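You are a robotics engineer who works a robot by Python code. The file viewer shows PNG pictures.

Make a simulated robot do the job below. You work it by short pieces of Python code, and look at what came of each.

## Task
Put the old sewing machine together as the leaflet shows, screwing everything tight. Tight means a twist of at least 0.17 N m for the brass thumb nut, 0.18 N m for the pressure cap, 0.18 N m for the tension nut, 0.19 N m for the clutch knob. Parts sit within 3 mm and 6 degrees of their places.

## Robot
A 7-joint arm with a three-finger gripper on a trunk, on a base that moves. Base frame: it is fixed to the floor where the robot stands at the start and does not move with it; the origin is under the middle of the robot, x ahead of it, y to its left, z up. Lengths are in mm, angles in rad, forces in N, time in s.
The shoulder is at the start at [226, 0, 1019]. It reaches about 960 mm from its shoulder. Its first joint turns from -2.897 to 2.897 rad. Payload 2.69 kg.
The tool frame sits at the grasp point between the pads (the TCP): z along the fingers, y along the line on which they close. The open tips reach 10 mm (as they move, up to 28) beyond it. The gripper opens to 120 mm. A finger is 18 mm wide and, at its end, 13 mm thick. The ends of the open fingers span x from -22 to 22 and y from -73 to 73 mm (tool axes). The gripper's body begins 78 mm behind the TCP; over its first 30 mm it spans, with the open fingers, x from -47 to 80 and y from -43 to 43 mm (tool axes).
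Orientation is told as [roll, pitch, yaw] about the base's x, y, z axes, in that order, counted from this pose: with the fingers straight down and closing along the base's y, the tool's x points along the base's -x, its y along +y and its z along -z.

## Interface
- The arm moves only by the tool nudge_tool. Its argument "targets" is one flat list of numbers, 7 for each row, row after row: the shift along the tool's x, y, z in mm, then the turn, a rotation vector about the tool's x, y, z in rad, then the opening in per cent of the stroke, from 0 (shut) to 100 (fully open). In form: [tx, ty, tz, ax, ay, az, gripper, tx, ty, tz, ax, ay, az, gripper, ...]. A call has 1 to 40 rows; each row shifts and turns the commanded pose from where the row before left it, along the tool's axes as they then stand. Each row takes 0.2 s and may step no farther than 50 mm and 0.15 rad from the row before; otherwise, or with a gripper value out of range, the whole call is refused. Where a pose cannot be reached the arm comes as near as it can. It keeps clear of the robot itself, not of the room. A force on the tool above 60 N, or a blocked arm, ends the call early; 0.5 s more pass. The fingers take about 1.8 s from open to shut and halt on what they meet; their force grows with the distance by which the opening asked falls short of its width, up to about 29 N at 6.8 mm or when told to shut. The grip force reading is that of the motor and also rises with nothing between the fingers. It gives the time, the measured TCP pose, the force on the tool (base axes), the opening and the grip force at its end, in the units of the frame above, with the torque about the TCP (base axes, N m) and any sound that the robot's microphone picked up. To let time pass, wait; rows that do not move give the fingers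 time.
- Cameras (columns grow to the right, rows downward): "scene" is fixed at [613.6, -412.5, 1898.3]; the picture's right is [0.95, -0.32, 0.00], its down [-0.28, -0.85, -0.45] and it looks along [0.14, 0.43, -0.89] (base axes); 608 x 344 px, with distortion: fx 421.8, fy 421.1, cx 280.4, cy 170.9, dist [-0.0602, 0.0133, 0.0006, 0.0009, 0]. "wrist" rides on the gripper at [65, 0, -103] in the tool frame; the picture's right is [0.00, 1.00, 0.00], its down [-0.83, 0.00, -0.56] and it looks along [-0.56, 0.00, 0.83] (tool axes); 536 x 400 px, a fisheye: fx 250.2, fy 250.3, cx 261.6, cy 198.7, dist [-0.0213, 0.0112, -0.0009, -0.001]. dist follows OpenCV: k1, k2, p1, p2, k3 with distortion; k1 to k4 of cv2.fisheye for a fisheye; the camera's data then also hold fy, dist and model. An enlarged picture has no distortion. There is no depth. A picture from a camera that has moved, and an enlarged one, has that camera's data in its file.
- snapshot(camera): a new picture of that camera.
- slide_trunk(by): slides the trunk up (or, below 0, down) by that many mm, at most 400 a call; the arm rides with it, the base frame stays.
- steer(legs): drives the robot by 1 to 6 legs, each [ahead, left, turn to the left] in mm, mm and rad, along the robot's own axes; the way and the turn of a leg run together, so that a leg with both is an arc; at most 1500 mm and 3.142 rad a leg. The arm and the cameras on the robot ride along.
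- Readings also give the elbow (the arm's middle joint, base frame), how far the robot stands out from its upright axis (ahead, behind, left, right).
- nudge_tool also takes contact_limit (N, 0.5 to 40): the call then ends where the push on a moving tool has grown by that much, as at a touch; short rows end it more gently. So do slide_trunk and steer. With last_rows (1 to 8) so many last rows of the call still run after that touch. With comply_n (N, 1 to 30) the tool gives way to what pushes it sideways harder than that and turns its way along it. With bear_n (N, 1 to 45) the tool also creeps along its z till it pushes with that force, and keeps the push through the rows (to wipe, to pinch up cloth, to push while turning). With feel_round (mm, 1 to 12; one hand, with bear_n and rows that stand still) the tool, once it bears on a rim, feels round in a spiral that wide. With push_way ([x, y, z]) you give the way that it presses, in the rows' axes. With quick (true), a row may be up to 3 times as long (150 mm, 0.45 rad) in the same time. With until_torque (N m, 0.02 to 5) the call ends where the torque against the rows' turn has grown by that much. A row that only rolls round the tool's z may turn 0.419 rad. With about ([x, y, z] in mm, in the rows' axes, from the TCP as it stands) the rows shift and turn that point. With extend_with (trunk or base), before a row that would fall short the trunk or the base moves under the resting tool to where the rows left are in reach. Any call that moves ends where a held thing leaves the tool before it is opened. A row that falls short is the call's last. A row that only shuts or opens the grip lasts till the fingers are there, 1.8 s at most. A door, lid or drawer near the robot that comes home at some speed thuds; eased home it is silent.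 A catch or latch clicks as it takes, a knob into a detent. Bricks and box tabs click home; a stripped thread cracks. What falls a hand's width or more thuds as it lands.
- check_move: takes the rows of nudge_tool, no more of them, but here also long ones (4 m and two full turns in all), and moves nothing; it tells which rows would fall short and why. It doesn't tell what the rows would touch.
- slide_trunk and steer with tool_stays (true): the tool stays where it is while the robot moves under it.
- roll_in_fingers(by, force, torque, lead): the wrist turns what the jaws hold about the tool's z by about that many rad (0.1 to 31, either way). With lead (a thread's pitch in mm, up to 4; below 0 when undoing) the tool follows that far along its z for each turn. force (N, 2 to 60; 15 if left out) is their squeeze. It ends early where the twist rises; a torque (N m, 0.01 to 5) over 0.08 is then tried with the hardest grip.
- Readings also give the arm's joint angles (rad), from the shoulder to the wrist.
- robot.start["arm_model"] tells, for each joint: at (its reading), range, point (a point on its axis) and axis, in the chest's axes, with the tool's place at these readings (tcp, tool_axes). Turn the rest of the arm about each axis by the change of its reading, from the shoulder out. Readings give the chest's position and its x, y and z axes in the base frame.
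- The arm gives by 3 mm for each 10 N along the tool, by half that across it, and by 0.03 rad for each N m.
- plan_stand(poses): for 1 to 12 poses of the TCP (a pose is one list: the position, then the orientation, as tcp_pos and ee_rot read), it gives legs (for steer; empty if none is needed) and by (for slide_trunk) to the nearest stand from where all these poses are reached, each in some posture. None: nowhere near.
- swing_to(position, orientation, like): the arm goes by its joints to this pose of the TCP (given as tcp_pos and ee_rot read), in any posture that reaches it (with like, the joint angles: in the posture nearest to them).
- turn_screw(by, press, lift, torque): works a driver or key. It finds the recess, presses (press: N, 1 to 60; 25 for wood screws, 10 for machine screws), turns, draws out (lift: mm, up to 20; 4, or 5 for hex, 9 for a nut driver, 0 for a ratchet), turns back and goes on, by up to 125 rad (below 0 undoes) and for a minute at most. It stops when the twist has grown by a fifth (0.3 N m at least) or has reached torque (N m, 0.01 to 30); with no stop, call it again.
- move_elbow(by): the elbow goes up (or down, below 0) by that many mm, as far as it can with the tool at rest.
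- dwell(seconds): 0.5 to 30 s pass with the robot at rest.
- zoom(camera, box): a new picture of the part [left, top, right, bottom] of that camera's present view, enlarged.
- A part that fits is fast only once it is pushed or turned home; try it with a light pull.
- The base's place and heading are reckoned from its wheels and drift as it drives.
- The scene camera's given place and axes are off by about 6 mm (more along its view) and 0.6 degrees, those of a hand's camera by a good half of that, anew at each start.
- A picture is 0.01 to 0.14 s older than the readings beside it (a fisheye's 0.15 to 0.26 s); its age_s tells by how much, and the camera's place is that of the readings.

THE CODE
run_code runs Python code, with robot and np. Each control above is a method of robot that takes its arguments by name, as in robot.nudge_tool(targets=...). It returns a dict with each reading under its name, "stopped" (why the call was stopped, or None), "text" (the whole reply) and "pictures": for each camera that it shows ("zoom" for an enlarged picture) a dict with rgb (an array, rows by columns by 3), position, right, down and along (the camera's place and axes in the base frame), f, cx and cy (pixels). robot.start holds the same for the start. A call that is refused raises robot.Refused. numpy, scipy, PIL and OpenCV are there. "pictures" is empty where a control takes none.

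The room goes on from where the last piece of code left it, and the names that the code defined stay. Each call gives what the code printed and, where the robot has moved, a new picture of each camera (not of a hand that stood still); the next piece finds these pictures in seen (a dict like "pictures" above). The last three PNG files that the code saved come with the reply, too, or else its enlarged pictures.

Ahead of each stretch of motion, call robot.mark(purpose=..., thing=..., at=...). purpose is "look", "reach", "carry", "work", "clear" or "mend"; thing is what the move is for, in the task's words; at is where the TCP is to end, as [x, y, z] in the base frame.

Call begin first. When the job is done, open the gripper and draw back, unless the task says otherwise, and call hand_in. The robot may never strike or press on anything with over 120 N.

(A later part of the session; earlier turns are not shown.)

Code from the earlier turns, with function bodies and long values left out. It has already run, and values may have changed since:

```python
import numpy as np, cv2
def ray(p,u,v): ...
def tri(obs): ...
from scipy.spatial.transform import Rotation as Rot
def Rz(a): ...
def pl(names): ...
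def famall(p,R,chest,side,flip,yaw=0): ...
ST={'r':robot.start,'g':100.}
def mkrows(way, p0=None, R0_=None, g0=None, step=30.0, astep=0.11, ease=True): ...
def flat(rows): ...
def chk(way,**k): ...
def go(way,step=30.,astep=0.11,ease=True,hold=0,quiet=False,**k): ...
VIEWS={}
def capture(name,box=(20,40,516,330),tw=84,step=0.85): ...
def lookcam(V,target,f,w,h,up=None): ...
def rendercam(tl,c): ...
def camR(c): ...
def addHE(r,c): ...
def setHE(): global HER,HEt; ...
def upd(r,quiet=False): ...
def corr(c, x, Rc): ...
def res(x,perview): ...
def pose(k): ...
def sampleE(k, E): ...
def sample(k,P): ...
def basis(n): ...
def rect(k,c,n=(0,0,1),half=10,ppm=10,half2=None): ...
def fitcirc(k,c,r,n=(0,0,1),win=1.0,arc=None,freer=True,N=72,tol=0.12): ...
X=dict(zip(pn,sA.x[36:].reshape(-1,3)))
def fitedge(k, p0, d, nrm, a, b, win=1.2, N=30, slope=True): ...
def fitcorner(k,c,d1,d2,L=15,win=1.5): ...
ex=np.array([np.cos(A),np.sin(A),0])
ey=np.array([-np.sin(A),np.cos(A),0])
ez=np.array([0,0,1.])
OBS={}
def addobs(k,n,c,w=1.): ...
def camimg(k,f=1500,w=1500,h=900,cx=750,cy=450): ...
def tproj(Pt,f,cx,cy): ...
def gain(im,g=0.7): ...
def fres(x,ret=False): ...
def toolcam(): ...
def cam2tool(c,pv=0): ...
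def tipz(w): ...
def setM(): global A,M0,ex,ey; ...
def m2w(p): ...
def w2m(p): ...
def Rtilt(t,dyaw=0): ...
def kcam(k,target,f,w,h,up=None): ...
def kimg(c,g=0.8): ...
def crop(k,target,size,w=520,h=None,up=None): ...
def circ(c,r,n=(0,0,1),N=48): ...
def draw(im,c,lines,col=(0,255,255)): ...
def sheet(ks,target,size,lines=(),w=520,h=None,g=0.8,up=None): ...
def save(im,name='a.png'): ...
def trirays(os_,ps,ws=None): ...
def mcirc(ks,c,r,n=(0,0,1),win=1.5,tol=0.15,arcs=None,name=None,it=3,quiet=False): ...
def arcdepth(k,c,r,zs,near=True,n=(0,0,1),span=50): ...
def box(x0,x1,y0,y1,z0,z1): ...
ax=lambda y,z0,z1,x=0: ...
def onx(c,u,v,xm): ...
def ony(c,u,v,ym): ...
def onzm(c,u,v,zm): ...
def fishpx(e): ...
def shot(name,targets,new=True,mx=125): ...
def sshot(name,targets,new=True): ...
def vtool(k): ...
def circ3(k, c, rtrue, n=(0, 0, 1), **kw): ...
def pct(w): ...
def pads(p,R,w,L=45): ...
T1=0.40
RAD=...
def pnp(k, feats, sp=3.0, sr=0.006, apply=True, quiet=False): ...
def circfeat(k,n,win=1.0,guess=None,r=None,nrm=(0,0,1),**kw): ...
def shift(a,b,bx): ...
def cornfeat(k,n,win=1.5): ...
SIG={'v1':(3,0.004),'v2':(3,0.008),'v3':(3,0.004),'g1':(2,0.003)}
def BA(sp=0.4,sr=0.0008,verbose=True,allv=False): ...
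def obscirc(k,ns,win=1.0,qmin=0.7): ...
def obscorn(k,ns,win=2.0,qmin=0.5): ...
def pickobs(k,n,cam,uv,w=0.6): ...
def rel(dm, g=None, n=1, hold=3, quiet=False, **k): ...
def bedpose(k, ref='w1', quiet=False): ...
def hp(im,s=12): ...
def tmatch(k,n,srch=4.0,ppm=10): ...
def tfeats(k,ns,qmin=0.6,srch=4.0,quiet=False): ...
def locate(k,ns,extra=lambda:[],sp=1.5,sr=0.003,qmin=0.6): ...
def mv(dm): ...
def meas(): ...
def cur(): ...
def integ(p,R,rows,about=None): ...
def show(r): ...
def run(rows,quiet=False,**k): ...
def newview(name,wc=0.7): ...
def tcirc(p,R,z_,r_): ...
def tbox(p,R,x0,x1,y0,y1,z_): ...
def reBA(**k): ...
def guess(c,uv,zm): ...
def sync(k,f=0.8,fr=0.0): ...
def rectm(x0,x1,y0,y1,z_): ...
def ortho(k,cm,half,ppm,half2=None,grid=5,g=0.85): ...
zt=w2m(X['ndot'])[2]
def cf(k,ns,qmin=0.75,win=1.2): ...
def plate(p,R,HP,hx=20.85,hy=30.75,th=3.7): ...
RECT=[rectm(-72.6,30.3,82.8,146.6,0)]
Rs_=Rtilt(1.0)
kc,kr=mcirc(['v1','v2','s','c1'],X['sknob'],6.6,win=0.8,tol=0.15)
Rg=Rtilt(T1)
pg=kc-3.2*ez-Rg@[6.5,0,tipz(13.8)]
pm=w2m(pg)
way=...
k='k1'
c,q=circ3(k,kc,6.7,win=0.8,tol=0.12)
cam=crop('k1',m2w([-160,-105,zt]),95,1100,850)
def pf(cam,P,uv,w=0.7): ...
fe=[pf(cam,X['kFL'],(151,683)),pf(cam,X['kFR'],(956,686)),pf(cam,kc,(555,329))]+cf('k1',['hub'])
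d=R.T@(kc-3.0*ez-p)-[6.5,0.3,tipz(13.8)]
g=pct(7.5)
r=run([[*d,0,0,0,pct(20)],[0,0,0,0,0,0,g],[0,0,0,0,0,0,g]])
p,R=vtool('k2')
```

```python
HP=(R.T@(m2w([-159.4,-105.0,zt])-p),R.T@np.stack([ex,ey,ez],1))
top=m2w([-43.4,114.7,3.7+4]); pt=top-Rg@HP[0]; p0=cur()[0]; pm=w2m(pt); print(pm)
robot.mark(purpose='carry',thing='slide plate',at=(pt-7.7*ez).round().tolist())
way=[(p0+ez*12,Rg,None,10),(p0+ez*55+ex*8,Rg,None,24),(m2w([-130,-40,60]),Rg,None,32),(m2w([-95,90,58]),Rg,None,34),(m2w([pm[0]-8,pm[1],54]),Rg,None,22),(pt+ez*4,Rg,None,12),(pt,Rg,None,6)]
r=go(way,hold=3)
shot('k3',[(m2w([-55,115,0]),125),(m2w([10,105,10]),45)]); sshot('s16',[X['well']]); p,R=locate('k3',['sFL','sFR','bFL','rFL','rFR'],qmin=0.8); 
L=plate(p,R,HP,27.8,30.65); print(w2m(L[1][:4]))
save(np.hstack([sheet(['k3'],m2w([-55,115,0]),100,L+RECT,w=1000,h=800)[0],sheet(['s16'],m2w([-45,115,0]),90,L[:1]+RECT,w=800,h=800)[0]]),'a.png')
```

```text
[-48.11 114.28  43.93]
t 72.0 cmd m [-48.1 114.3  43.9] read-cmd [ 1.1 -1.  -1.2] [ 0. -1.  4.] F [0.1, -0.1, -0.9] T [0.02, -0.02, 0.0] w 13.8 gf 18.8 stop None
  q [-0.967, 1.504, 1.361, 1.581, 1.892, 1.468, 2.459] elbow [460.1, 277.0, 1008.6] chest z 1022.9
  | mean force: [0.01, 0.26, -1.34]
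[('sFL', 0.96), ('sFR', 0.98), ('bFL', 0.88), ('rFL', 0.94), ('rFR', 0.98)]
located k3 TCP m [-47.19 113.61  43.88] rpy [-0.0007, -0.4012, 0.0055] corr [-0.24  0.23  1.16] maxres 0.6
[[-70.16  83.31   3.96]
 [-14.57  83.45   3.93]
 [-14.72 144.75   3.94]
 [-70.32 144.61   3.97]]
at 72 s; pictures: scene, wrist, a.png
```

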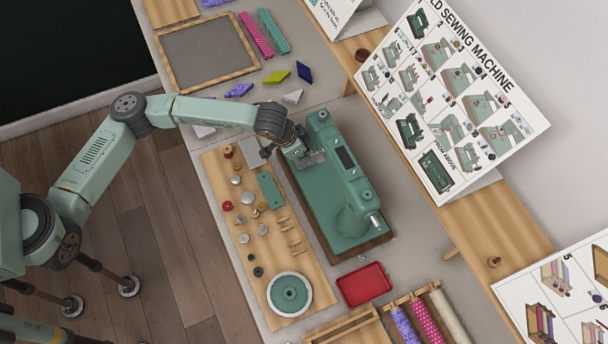

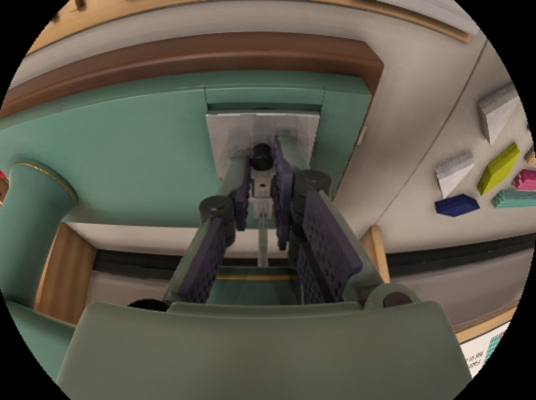

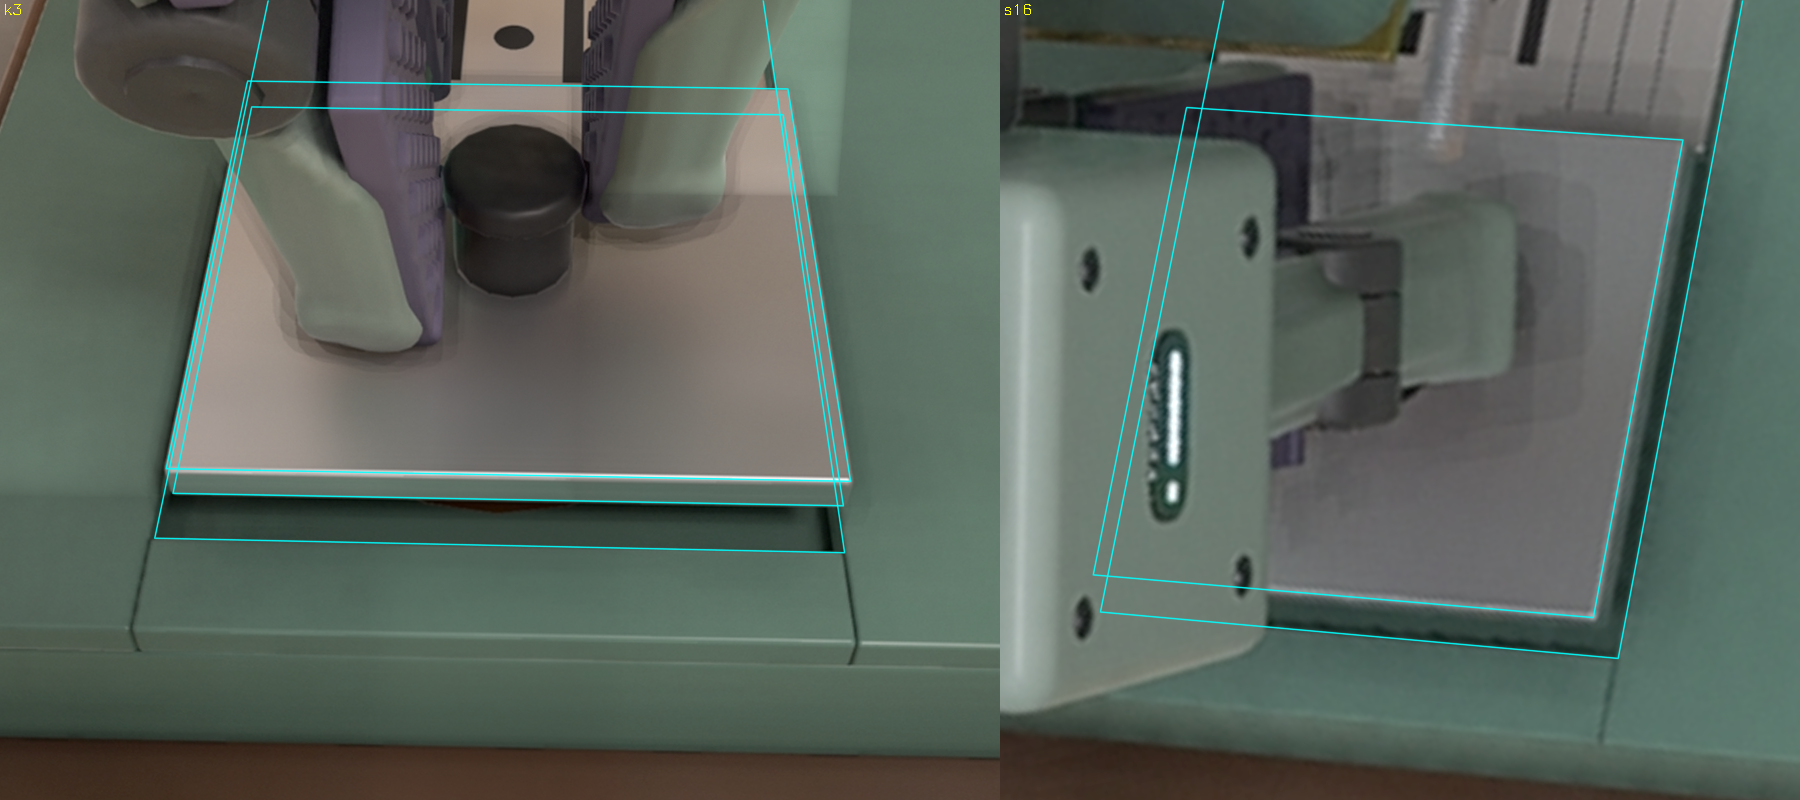

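```python
sync('k3',0.9,0.5); R=cur()[1]; g=ST['g']
r=run([[*(R.T@mv([-0.9,0.65,-2.5])),0,0,0,g],[*(R.T@mv([0,0,-3])),0,0,0,g],[*(R.T@mv([0,0,-2.3])),0,0,0,g]]+[[0,0,0,0,0,0,g]]*3)
shot('k4',[(m2w([-55,115,0]),125)]); p,R=locate('k4',['sFL','sFR','bFL'],qmin=0.7); L=plate(p,R,HP,27.8,30.65); print(w2m(L[1][:4]))
save(sheet(['k4'],m2w([-55,115,0]),100,L[:1]+RECT,w=900,h=700)[0],'b.png')
```

```text
sync [ 0.91 -0.67 -0.06] [-0.5 -1.3  5.2]
t 73.3 cmd m [-48.2 114.3  36.1] read-cmd [-0.3  0.4  1.5] [ 1. -1.  2.] F [-0.1, -1.0, -0.4] T [0.01, -0.01, 0.02] w 13.8 gf 18.6 stop None
  q [-0.974, 1.494, 1.372, 1.59, 1.901, 1.457, 2.456] elbow [456.9, 276.1, 1001.9] chest z 1022.9
  | mean force: [-0.23, -0.14, 0.09]
[('sFL', 0.94), ('sFR', 0.94), ('bFL', 0.8)]
located k4 TCP m [-48.79 114.23  36.54] rpy [-0.0, -0.4014, 0.0048] corr [-0.2  -0.51 -0.99] maxres 0.2
[[-71.78  83.96  -3.4 ]
 [-16.18  84.08  -3.42]
 [-16.31 145.38  -3.37]
 [-71.91 145.26  -3.35]]
at 73 s; pictures: scene, wrist, b.png
```

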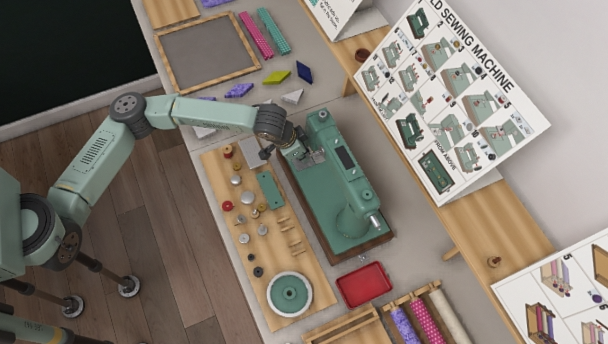

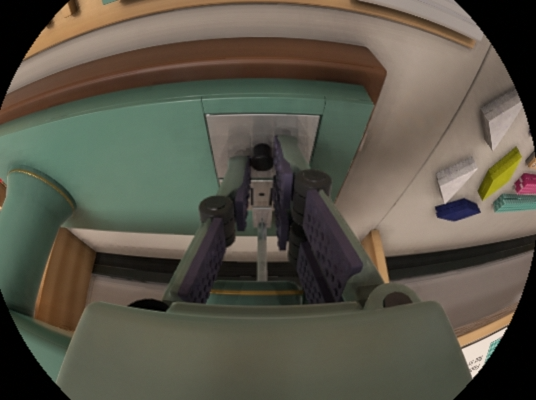

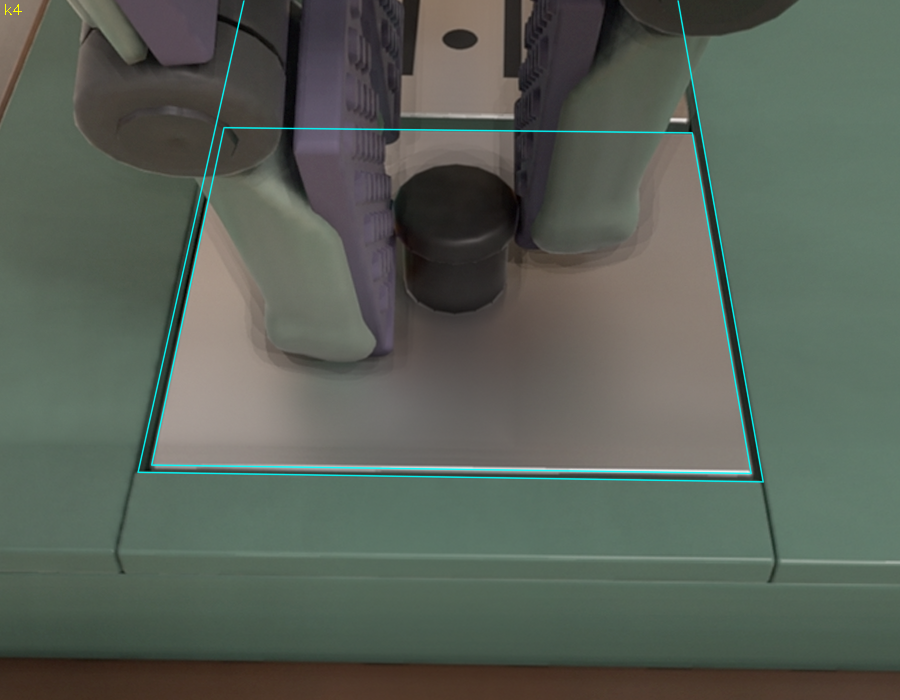

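```python
hc,hr=mcirc(['v2','v3','c1','n1'],m2w([-227.5,30.2,-44]),11.7,win=1.2,tol=0.2,arcs={k:(180,360) for k in ['v2','v3','c1','n1']})
fc,fr=mcirc(['v1','v2','v3','c1','n1','k1'],m2w([-227.2,-25,-41]),12.9,win=1.0,tol=0.12)
sp=X['spring']; print(w2m(sp),w2m(X['pin']))
L=[circ(sp,4.6),circ(np.r_[sp[:2],M0[2]-44],4.6),circ(np.r_[sp[:2],M0[2]-44],11.7)]
i1,cs=sheet(['v3','c1','n1','b1'],sp-12*ez,45,L,w=450,up=ez)
pt_=X['pin']; L=[circ(pt_,1.4),circ(pt_-3*ez,2.9),circ(fc,12.9),circ(fc,2.9)]
i2,cs2=sheet(['v3','c1','n1','k1'],pt_-28*ez,85,L,w=450,h=550,up=ez)
save(np.vstack([i1,i2]),'a.png')
```

```text
None m [-226.85   30.16  -43.34] r 11.72 [('v2', np.float64(11.86), np.float64(0.79), np.float64(0.29)), ('v3', np.float64(11.35), np.float64(0.56), np.float64(0.72)), ('c1', np.float64(11.61), np.float64(0.78), np.float64(0.57)), ('n1', np.float64(12.05), np.float64(0.86), np.float64(0.4))]
None m [-227.3   -24.94  -40.03] r 12.98 [('v1', np.float64(13.0), np.float64(0.94), np.float64(0.06)), ('v2', np.float64(12.99), np.float64(0.97), np.float64(0.03)), ('v3', np.float64(12.97), np.float64(0.85), np.float64(0.03)), ('c1', np.float64(12.95), np.float64(0.83), np.float64(0.05)), ('n1', np.float64(12.97), np.float64(0.94), np.float64(0.07)), ('k1', np.float64(12.98), np.float64(0.96), np.float64(0.02))]
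[-227.3    30.22  -21.37] [-227.14  -25.04   13.95]
at 73 s; pictures: a.png
```

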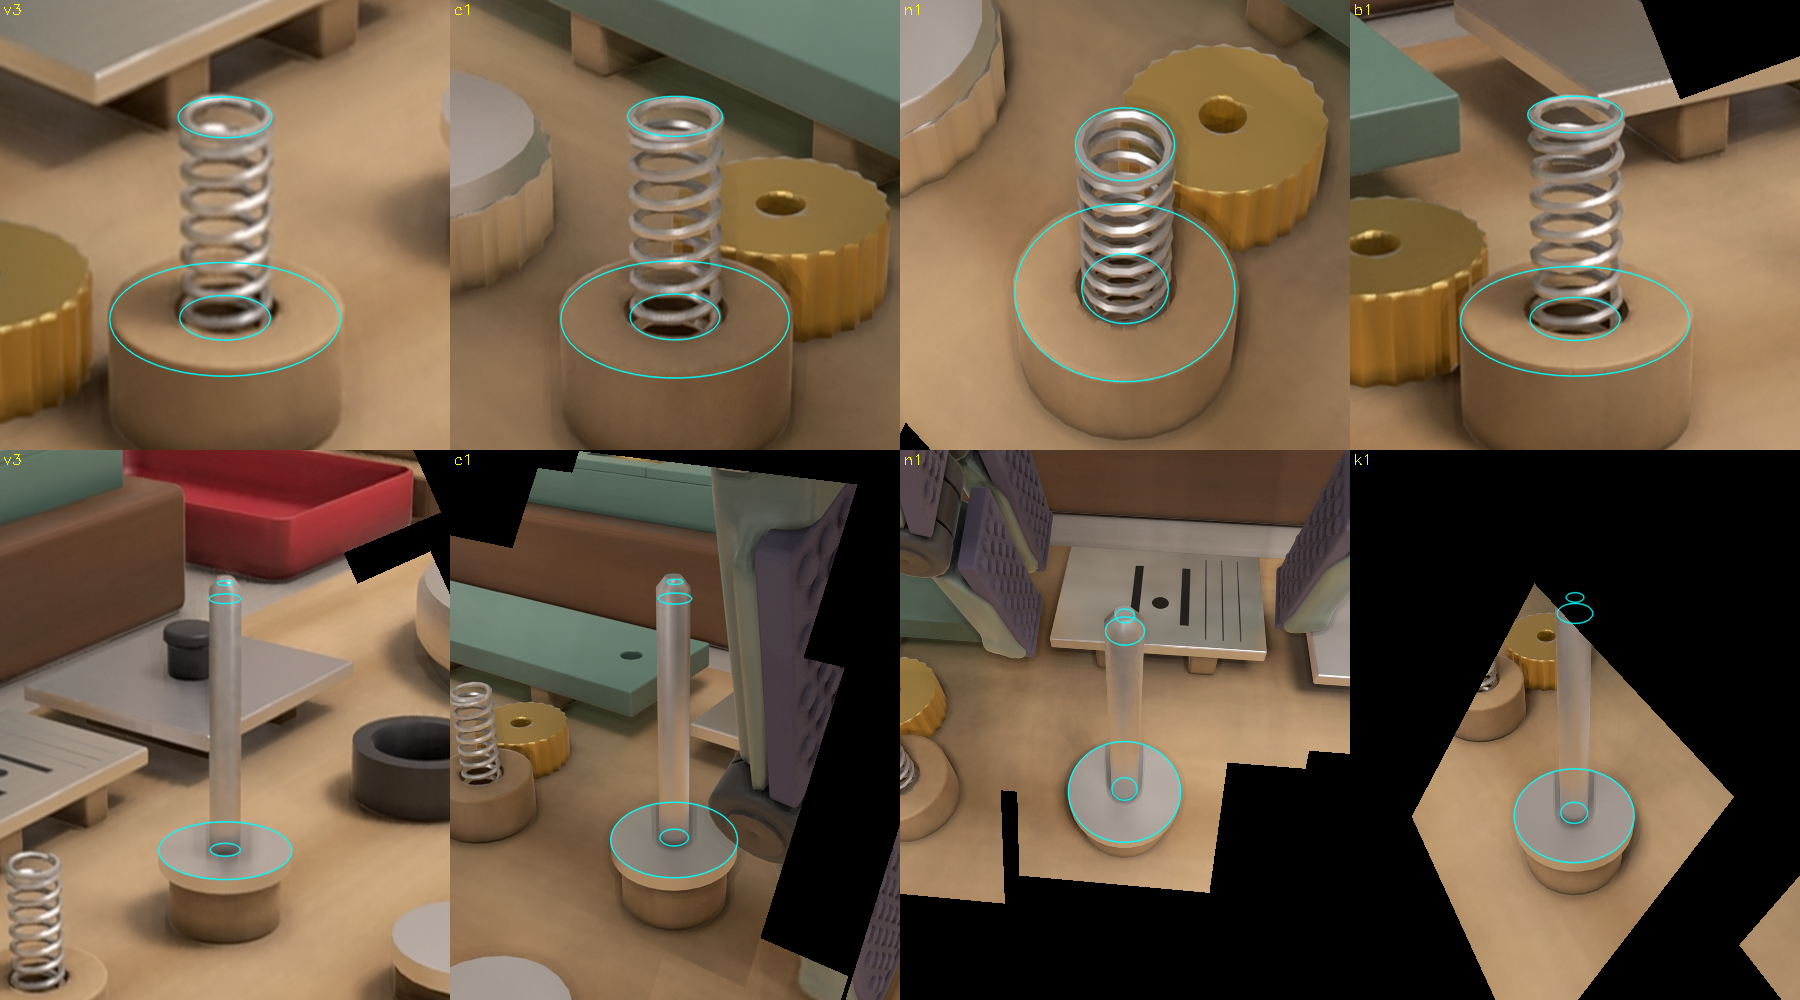

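```python
X['flange']=fc; RAD['flange']=12.98; X['pin']=fc+54.8*ez
Rv=Rtilt(0); pg=X['spring']-12*ez-Rv@[6.5,0.3,tipz(9.2)]; pm=w2m(pg); print(pm); g=pct(22)
robot.mark(purpose='clear',thing='slide plate',at=m2w([-55,114,55]).round().tolist())
r=run([[0,0,0,0,0,0,g]],quiet=True)
robot.mark(purpose='reach',thing='pressure spring',at=pg.round().tolist())
way=[(m2w([-53,114,52]),Rg,None,14),(m2w([-115,95,60]),Rtilt(0.3),g,30),(m2w([-205,40,42]),Rv,g,34),(pg+ez*24,Rv,g,20),(pg+ez*3,Rv,g,11)]
chk(way); r=go(way,hold=3)
shot('p1',[(X['spring']-10*ez,45),(X['flange'],35),(X['nut2'],30),(X['covR'],20),(X['covL'],20),(X['disc2'],30)]); sshot('s17',[X['well']])
pnp('p1',cf('p1',['flange','nut2','covR','covL','disc2']),1.2,0.003); sync('p1',0.9,0.5); p,R=vtool('p1')
print('spring in tool',R.T@(X['spring']-12*ez-p))
save(np.hstack([sheet(['p1'],X['spring']-10*ez,50,[circ(X['spring'],4.6)]+pads(p,R,r['gripper_width']),w=700)[0],ortho('s17',[-35,115,0],43.7,8,43.7)[:700]]),'b.png')
```

```text
[-220.8    29.92   -6.71]
every row is in reach
t 76.8 cmd m [-220.8   29.9   -3.7] read-cmd [-0.7  0.9  1.2] [ 0.  0. -9.] F [-0.5, -0.6, 0.0] T [0.01, 0.01, 0.0] w 21.9 gf 0.1 stop None
  q [-0.993, 1.552, 1.494, 1.922, 1.562, 1.649, 2.129] elbow [451.4, 284.5, 1022.4] chest z 1026.2
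  | mean force: [0.42, 0.03, -0.05]
pnp p1 [ 0.32  0.33  1.23 -0.37  0.51  0.19] res [ 0.1 -0.3 -0.  -0.7 -0.2 -0.   0.   0.  -0.  -0.   0.   0.5  0.3]
sync [0.26 1.31 0.4 ] [ 1.  -0.2 -8.6]
spring in tool [ 6.76 -1.09 30.05]
at 77 s; pictures: scene, wrist, b.png
```

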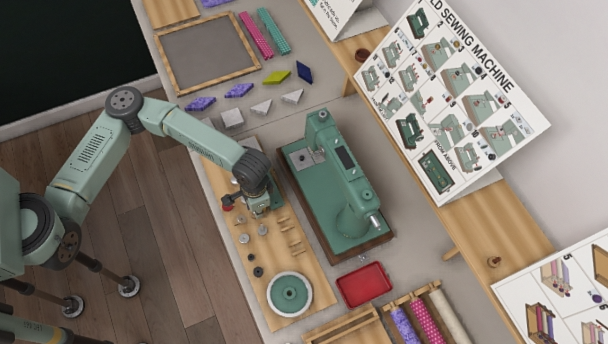

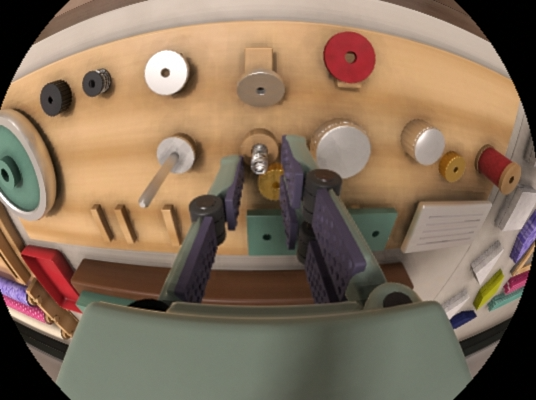

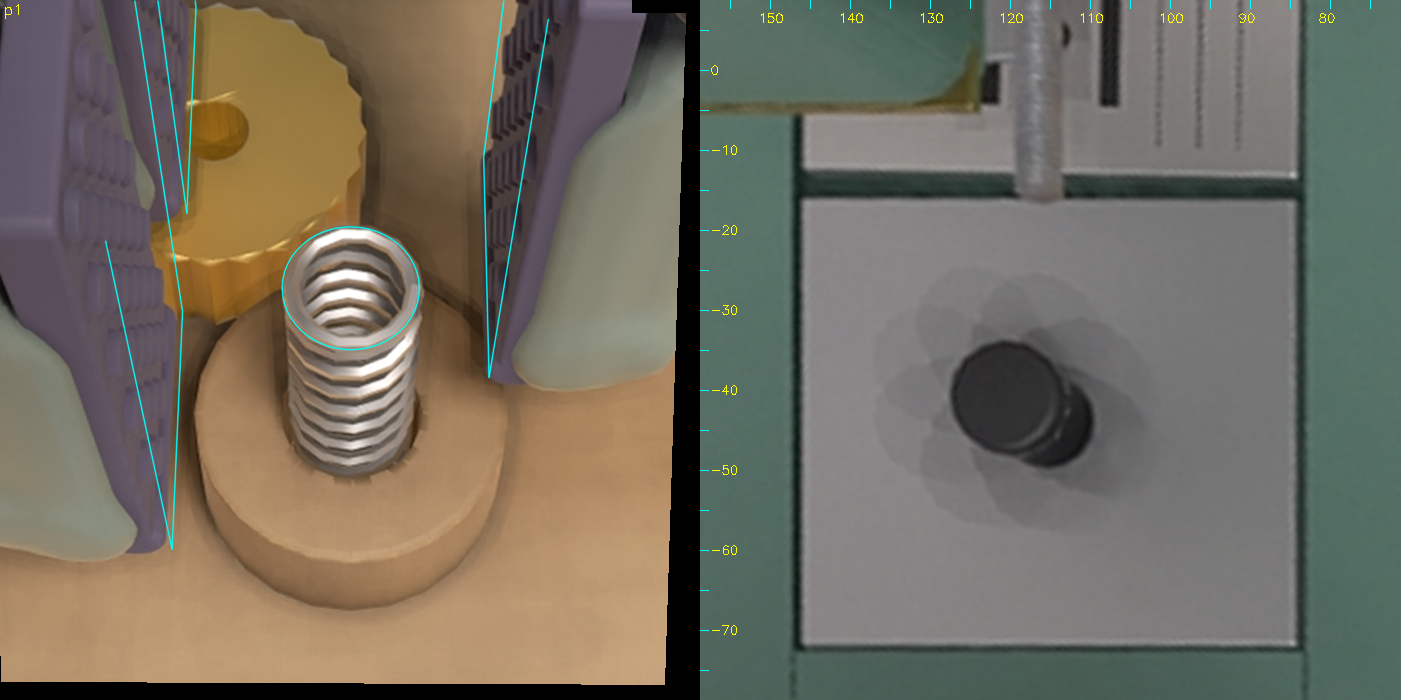

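```python
shot('p1',[(X['felt'],45),(X['disc1'],45),(X['knob'],50),(X['cap'],40),(X['nut1'],35),(X['spool']-15*ez,55),(m2w([-165,215,-35]),130),(X['tspring'],30),(X['tnut'],40)],new=False)
g=pct(5.0)
r=run([[0.2,-1.35,2.6,0,0,0,pct(16)],[0,0,0,0,0,0,g],[0,0,0,0,0,0,g]])
shot('p2',[(X['spring']-10*ez,45),(X['flange'],35),(X['disc2'],30),(X['felt'],25)]); pnp('p2',cf('p2',['flange','disc2','felt']),1.2,0.003); p,R=vtool('p2')
save(sheet(['p2'],X['spring']-10*ez,50,[circ(X['spring'],4.6)]+pads(p,R,r['gripper_width']),w=600)[0],'a.png'); print(R.T@(X['spring']-p))
sh=np.array([-105.,0,0]); p0=cur()[0]
chk([(p0+ez*25,Rv,None),(m2w([-205,70,270]),Rv,None,45)],step=45)
for nm,P in dict(tube=[6,115,285],tube2=[6,115,240],cap=[0,115,245],nut2=[0,-54,225],pin=[6,-117,255],spool=[0,-117,318]).items():
    print(nm,end=' '); chk([(m2w([-205,70,270]),Rv,None,45),(m2w([P[0],P[1],max(P[2],270)])+sh,Rv,None,45),(m2w(P)+sh,Rv,None,45)],step=45)
```

```text
t 77.7 cmd m [-220.8   29.8   -6. ] read-cmd [-0.8 -0.8  1.9] [ 1.  1. -4.] F [1.1, 0.0, -0.2] T [0.0, 0.01, 0.0] w 9.8 gf 18.3 stop None
  q [-0.99, 1.55, 1.497, 1.92, 1.567, 1.648, 2.126] elbow [454.4, 283.8, 1020.5] chest z 1026.2
  | mean force: [0.53, 0.35, -0.36]
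pnp p2 [ 0.46  0.05  2.06 -0.76  0.72 -0.2 ] res [-0.1 -0.2 -0.1 -0.4  0.2  0.3  0.3 -0.1 -0.   0. ]
[ 6.98  0.6  15.69]
every row is in reach
tube every row is in reach
tube2 every row is in reach
cap every row is in reach
nut2 every row is in reach
pin every row is in reach
spool every row is in reach
at 78 s; pictures: scene, wrist, a.png
```

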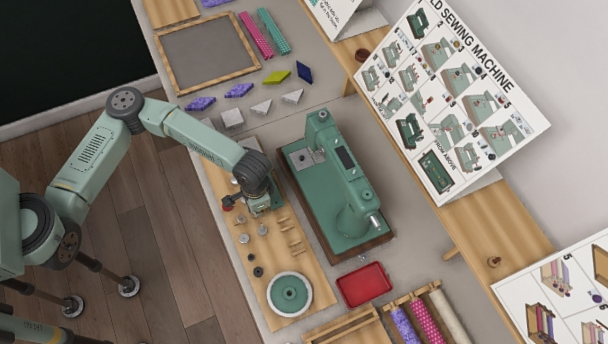

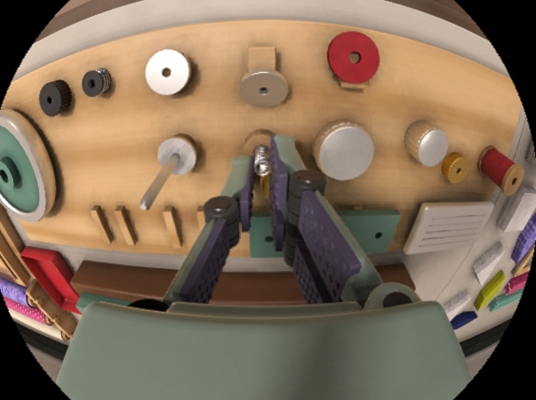

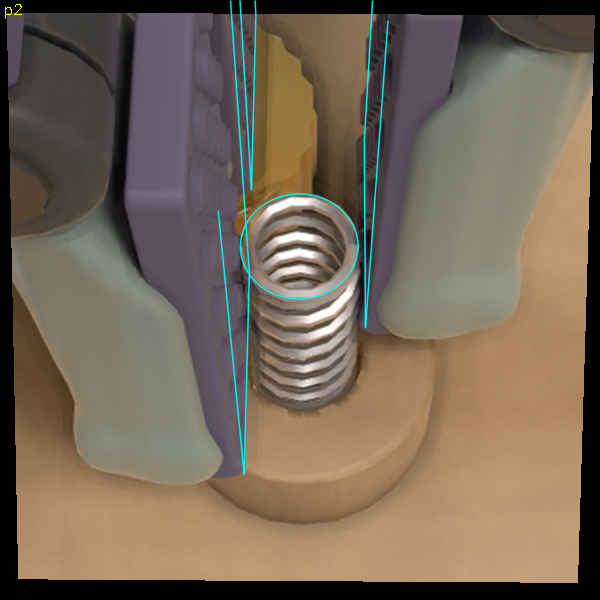

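```python
hold_t=np.array([6.9,0.35,15.7]); sync('p2',0.7,0.3); p0=cur()[0]
robot.mark(purpose='carry',thing='pressure spring',at=m2w([6,114.5,240]).round().tolist())
r=go([(p0+ez*18,Rv,None,9),(p0+ez*80,Rv,None,30),(m2w([-185,90,275]),Rv,None,38)],hold=3)
V=capture('t1',box=(60,60,400,310),tw=100); tl=V['tiles']; newview('t1'); VIEWS['t1']['tiles']=tl
save(sheet(['t1'],m2w([-60,30,100]),520,RECT+[circ(m2w([0,114.8,206.3]),9.5)],w=1500,h=1100)[0],'b.png')
```

```text
sync [ 0.44 -0.21  0.27] [ 1.6  0.3 -3.3]
t 80.6 cmd m [-185.   90.  275.] read-cmd [0.  1.7 0.6] [-0. -0.  0.] F [-0.5, 0.1, -0.9] T [0.0, 0.02, 0.01] w 9.8 gf 18.4 stop None
  q [-0.962, 2.009, 1.234, 1.421, 1.157, 1.937, 2.433] elbow [437.0, 244.8, 1186.5] chest z 1023.7
  | mean force: [-0.14, -0.03, 0.45]
t1 12 cam in tool [  64.24    2.87 -103.09] [[0.0049, -0.831, -0.5562], [1.0, 0.0044, 0.0023], [0.0005, -0.5563, 0.831]] 16.7s
at 81 s; pictures: scene, wrist, b.png
```

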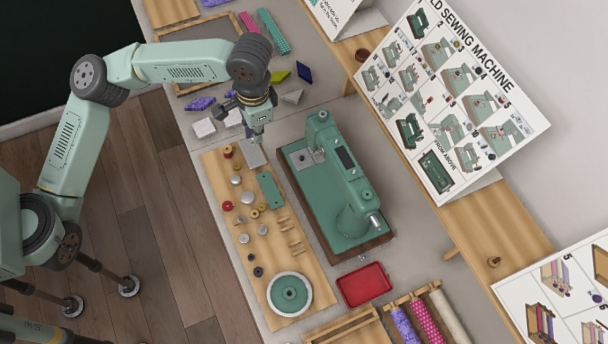

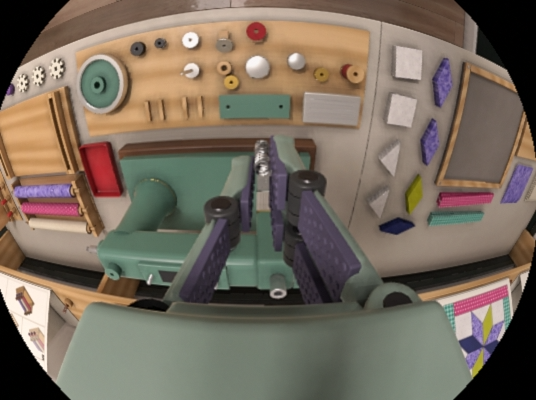

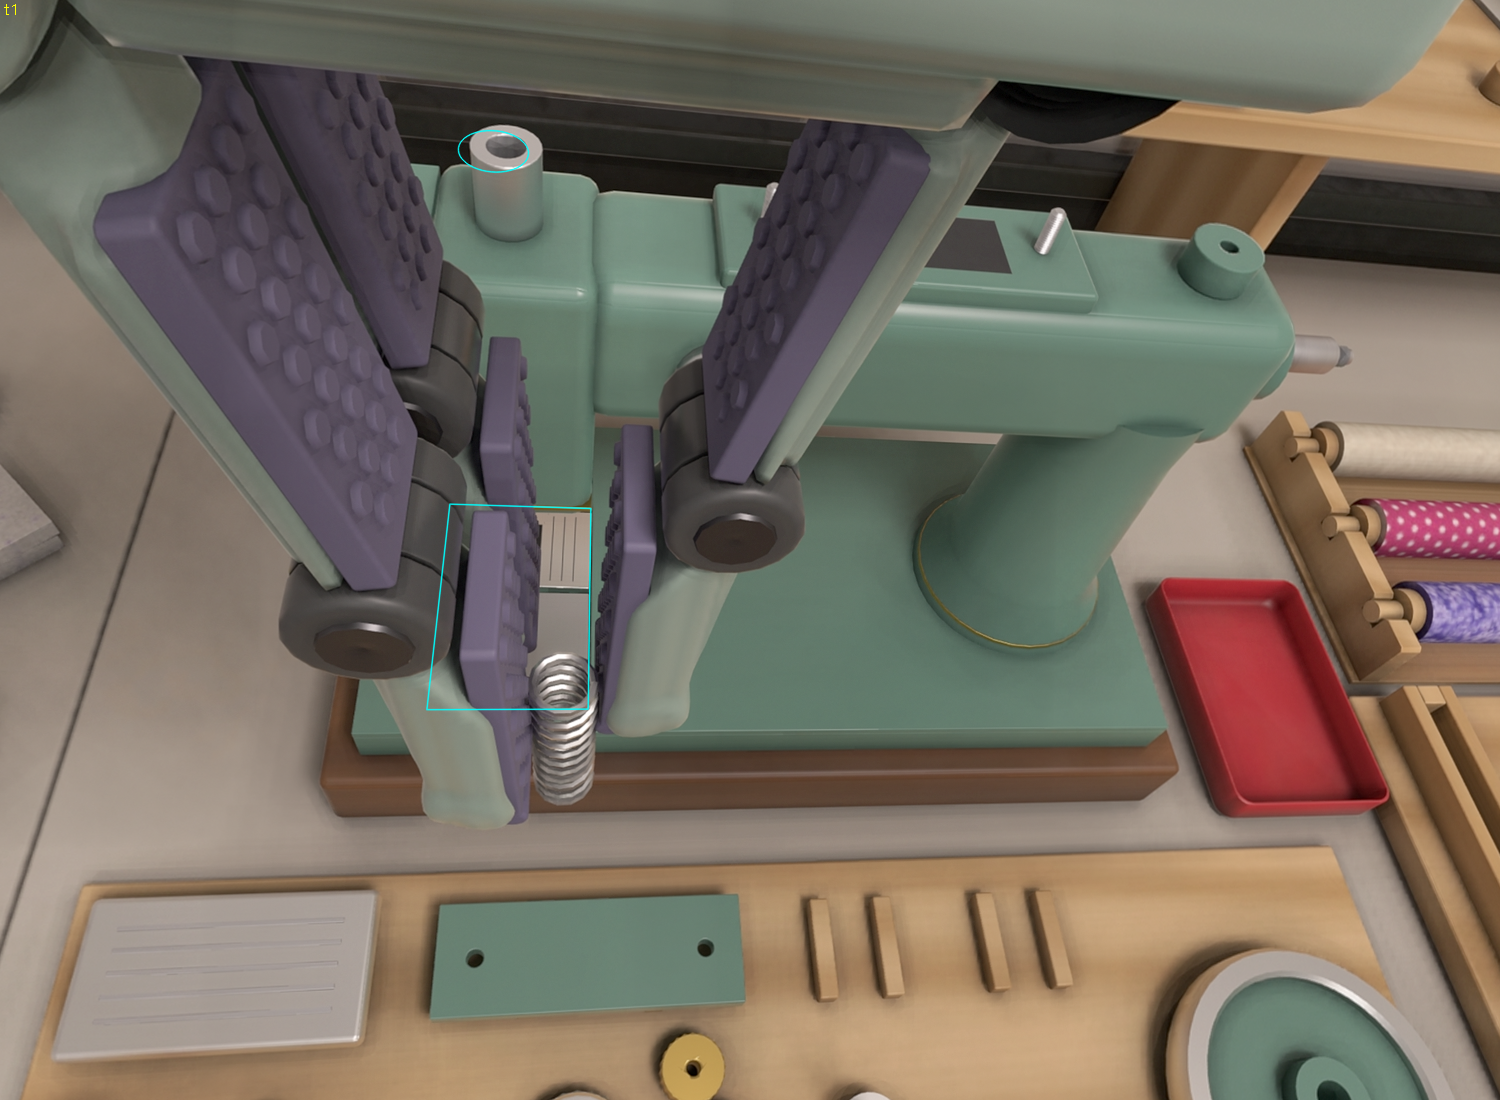

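```python
shot('t1',[(m2w([0,113,200]),40),(m2w([0,-117,193]),40),(m2w([0,-54,193]),30),(m2w([0,-180,150]),50),(X['nut1'],30),(X['flange'],30),(X['hub'],30),(X['felt'],30)],new=False)
def kf(k,ns,qmin=0.7): return [ft for ft,q in (cornfeat(k,n) for n in ns) if q>qmin]
names=['covL','covR','nut1','nut2','hub','flange','felt']
pnp('t1',cf('t1',names,win=2),1.2,0.003,quiet=True); pnp('t1',cf('t1',names)+kf('t1',['bedFL','bedFR']),1.2,0.003)
obscirc('t1',names); im=obscorn('t1',['bedFL','bedFR'],win=1.0,qmin=0.7)
obscirc('p1',['flange','nut2','covR','covL','disc2','felt','nut1']); 
for k in ('v1','v2','v3','c1','s'): obscirc(k,['flange'])
ct=crop('t1',m2w([0,113,206]),40,400); cb_=crop('t1',m2w([0,-119,195]),40,400); cs1=crop('s',m2w([0,113,206]),40,400); cs2=crop('s',m2w([0,-119,195]),40,400)
save(np.vstack([np.hstack([kimg(c) for c in (ct,cs1,cb_,cs2)]),np.hstack([im,np.zeros((200,1200,3),np.uint8)])]),'a.png')
```

```text
pnp t1 [-0.13 -0.02  0.24 -0.18 -0.25 -0.24] res [-0.2 -0.3 -0.1  0.6  0.3  0.2 -0.1  0.   0.1  0.1  0.1  0.1 -0.  -0.2 -0.2 -0.1  0.2  0.1  0.5 -0.2 -0.3 -0.2 -0.1  0.3  0.1]
at 81 s; pictures: a.png
```

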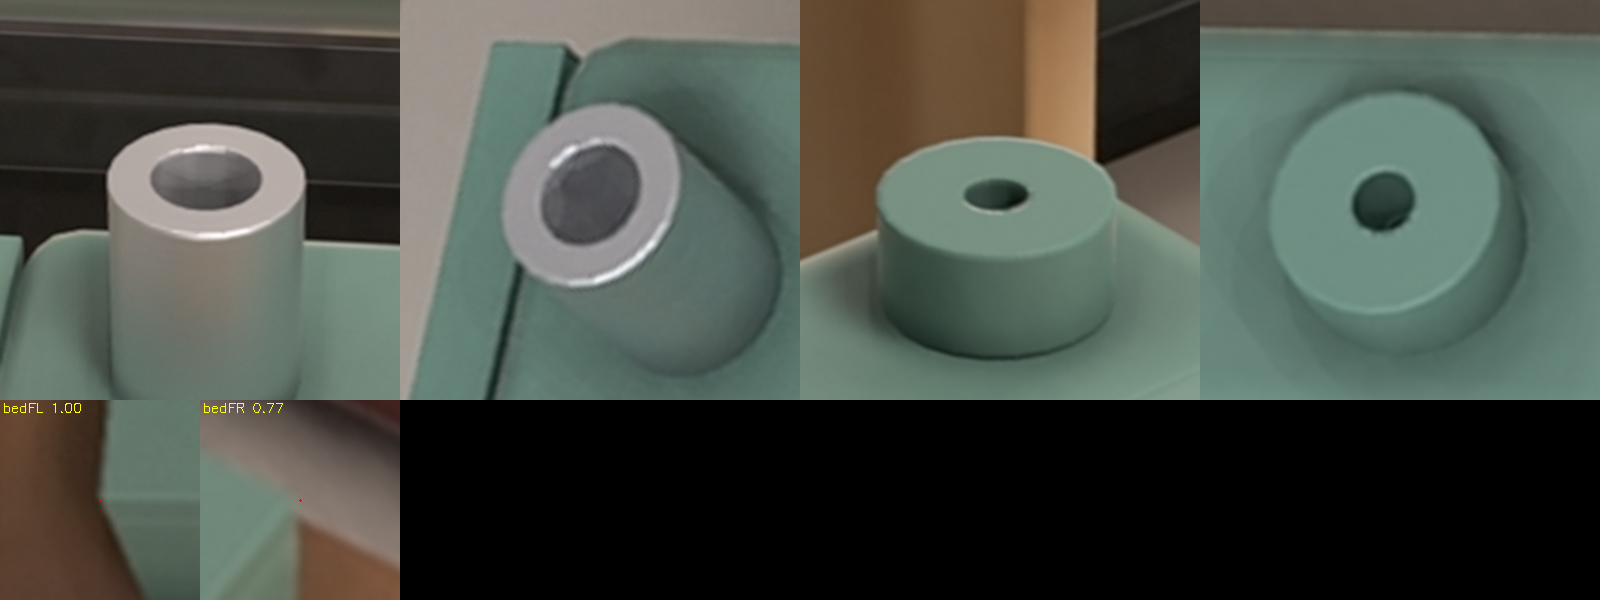

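```python
del OBS[('t1','bedFR')]
c,_=tri([(ct,(206,178)),(cs1,(190,193))]); _,RAD['tube']=mcirc(['t1','s'],c,5.5,name='tube',win=0.8,tol=0.12); mcirc(['t1','s'],X['tube'],9.8,win=0.6)
c,_=tri([(cb_,(196,195)),(cs2,(183,201))]); _,RAD['boss']=mcirc(['t1','s'],c,3.3,name='boss',win=0.8,tol=0.12); mcirc(['t1','s'],X['boss'],11.9,win=0.6)
SIG.update(t1=(1.2,0.002),p1=(1.2,0.002)); reBA()
print({n:w2m(X[n]).round(2).tolist() for n in ['tube','boss','well','covL','covR','recFL','recFR']})
pb=robot.start['robot x, y, heading']
TB=dict(R=np.eye(3),t=np.zeros(3))   # reported frame -> my world frame
def fixc(c):
    o=dict(c); o['position']=TB['R']@c['position']+TB['t']
    for k in ('right','down','along'): o[k]=TB['R']@c[k]
    return o
def upd(r,quiet=False):
    ST['r']=r
    c=robot.snapshot(camera='wrist')['pictures']['wrist']; addHE(r,c); ST['raw']=c; ST['c']=fixc(c)
    if not quiet: show(r)
    return r
before=ST['r']['chest position']
r=robot.steer(legs=[[105,0,0]]); upd(r,True); print(r['text']); ST['cmd']=(cur()[0]+[105,0,0],cur()[1]); show(r)
```

```text
tube m [ -0.76 112.32 209.14] r 5.52 [('t1', np.float64(5.54), np.float64(0.85), np.float64(0.01)), ('s', np.float64(5.49), np.float64(0.99), np.float64(0.01))]
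None m [ -0.77 112.31 209.14] r 9.83 [('t1', np.float64(9.84), np.float64(0.86), np.float64(0.02)), ('s', np.float64(9.82), np.float64(1.0), np.float64(0.03))]
boss m [  -0.84 -117.78  196.44] r 3.22 [('t1', np.float64(3.19), np.float64(0.97), np.float64(0.05)), ('s', np.float64(3.25), np.float64(1.0), np.float64(0.03))]
None m [  -0.88 -117.84  196.42] r 11.95 [('t1', np.float64(12.01), np.float64(0.83), np.float64(0.03)), ('s', np.float64(11.88), np.float64(0.94), np.float64(0.03))]
cost 36.6 n 182 wrist [-1.49 -1.3  -6.08 -0.32  1.68  2.35] prior [-1.5  -1.84 -5.76 -0.46  1.51  2.09] scene [-1.38  0.46  9.96 -2.3   8.58 -4.89]
    v1 [-2.34 -2.03 -0.1 ] [-0.87  0.55 -1.42]
    v2 [-1.27 -1.69  0.12] [-1.06  1.57 -0.81]
    v3 [-0.91 -2.42  0.42] [-1.15 -0.22 -1.54]
    w1 [0.41 0.12 0.35] [-1.05  1.1   1.46]
   worst [(('v2', 'nBR'), 4.4), (('v0', 'nut1'), 2.3), (('s', 'nBR'), 2.0), (('v3', 'bedFL'), 1.9)] A 5.349 M0 [919.05   6.46 819.19] bed 349.66
{'tube': [-0.75, 112.18, 209.14], 'boss': [-0.79, -117.79, 196.34], 'well': [-43.45, 114.91, -3.82], 'covL': [-159.32, 124.9, -38.06], 'covR': [-159.25, 35.04, -38.05], 'recFL': [-72.63, 146.8, 0.03], 'recFR': [-72.6, 82.91, 0.0]}
time_s: 82.2
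tcp_pos: [829.4, 78.9, 1093.7]
ee_rot: [0.0, 0.0, 0.093]
force: [0.3, 0.2, -0.2]
torque: [-0.01, 0.01, -0.03]
gripper_width: 9.8
grasp_force: 18.3
joint angles: [-0.96, 2.009, 1.236, 1.422, 1.157, 1.937, 2.433]
elbow: [541.4, 244.4, 1186.8]
trunk travel left (down, up): [-601.0, 12.0]
robot x, y, heading: [103.6, -0.8, 0.001]
stands out: [777.0, 306.0, 315.0, 306.0]
chest position: [227.2, -1.2, 1024.5]
chest axes: [[1.0, 0.0002, 0.0003], [-0.0002, 1.0, 0.0], [-0.0003, 0.0, 1.0]]
t 82.2 cmd m [-80.5  80.2 275. ] read-cmd [-2.1  0.7  1.8] [1. 0. 2.] F [0.3, 0.2, -0.2] T [-0.01, 0.01, -0.03] w 9.8 gf 18.3 stop None
  q [-0.96, 2.009, 1.236, 1.422, 1.157, 1.937, 2.433] elbow [541.4, 244.4, 1186.8] chest z 1024.5
at 82 s; pictures: scene, wrist
```

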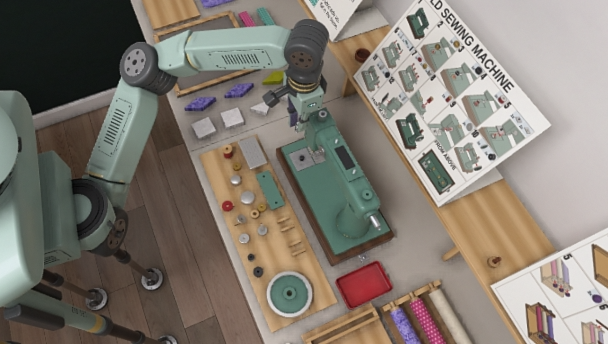

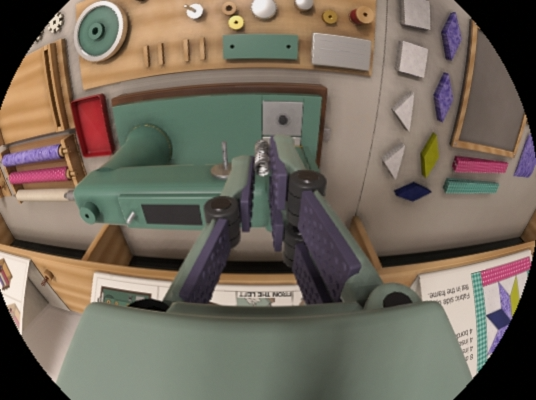

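```python
r=upd(robot.dwell(seconds=0.5),True)
shot('t2',[(X['boss'],40),(m2w([0,-54,193]),30),(m2w([0,-10,188]),70),(m2w([0,-180,150]),50),(m2w([-45,45,153]),55),(X['covL'],30),(X['covR'],30),(X['hub'],30),(X['bedFL'],30),(X['bedFR'],30),(X['nut1'],30)])
names=['covL','covR','nut1','nut2','hub','boss']
pnp('t2',cf('t2',names,win=2.5,qmin=0.5),3,0.005,quiet=True); pnp('t2',cf('t2',names)+kf('t2',['bedFL']),3,0.005)
def rebase(k,f=1.0):
    # put the difference between located and read pose into the base correction
    p,R=vtool(k); pm,Rm=meas(); dy=Rot.from_matrix(R@Rm.T).as_rotvec()[2]*f; dR=Rz(dy)
    t=np.r_[(p-dR@pm)[:2],0] if f==1.0 else np.r_[(pm+f*(p-pm)-dR@pm)[:2],0]
    TB['R']=dR@TB['R']; TB['t']=dR@TB['t']+t; ST['c']=fixc(ST['raw']); print('rebase',p-pm,dy)
rebase('t2'); sync('t2',1.0,0.8)
obscirc('t2',names); SIG['t2']=(4,0.005)
cst=crop('t2',m2w([0,-54,195]),30,400); cst1=crop('t1',m2w([0,-54,195]),30,400); cst2=crop('s',m2w([0,-54,195]),30,400); cst3=crop('s',m2w([0,36,195]),30,400)
ctn=[crop(k,m2w([-45,45,153]),55,400) for k in ('t2','v2','s')]; csh=crop('t2',m2w([0,-175,152]),60,400)
save(np.vstack([np.hstack([kimg(c) for c in (cst,cst1,cst2,cst3)]),np.hstack([kimg(c) for c in ctn+[csh]])]),'b.png')
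```

```text
pnp t2 [-0.89  1.24  1.36 -1.7  -1.37  0.79] res [-0.6  0.1  0.2  0.5  0.1  0.1 -0.  -0.2 -0.2  0.2 -0.2 -0.  -0.   0.1 -0. ]
rebase [ 2.06 -0.86 -0.33] -0.0014193212667306804
sync [0.51 0.77 0.06] [ 1.1 -0.7  0.5]
skip t2 nut2 0.5833333333333334
at 83 s; pictures: scene, wrist, b.png
```

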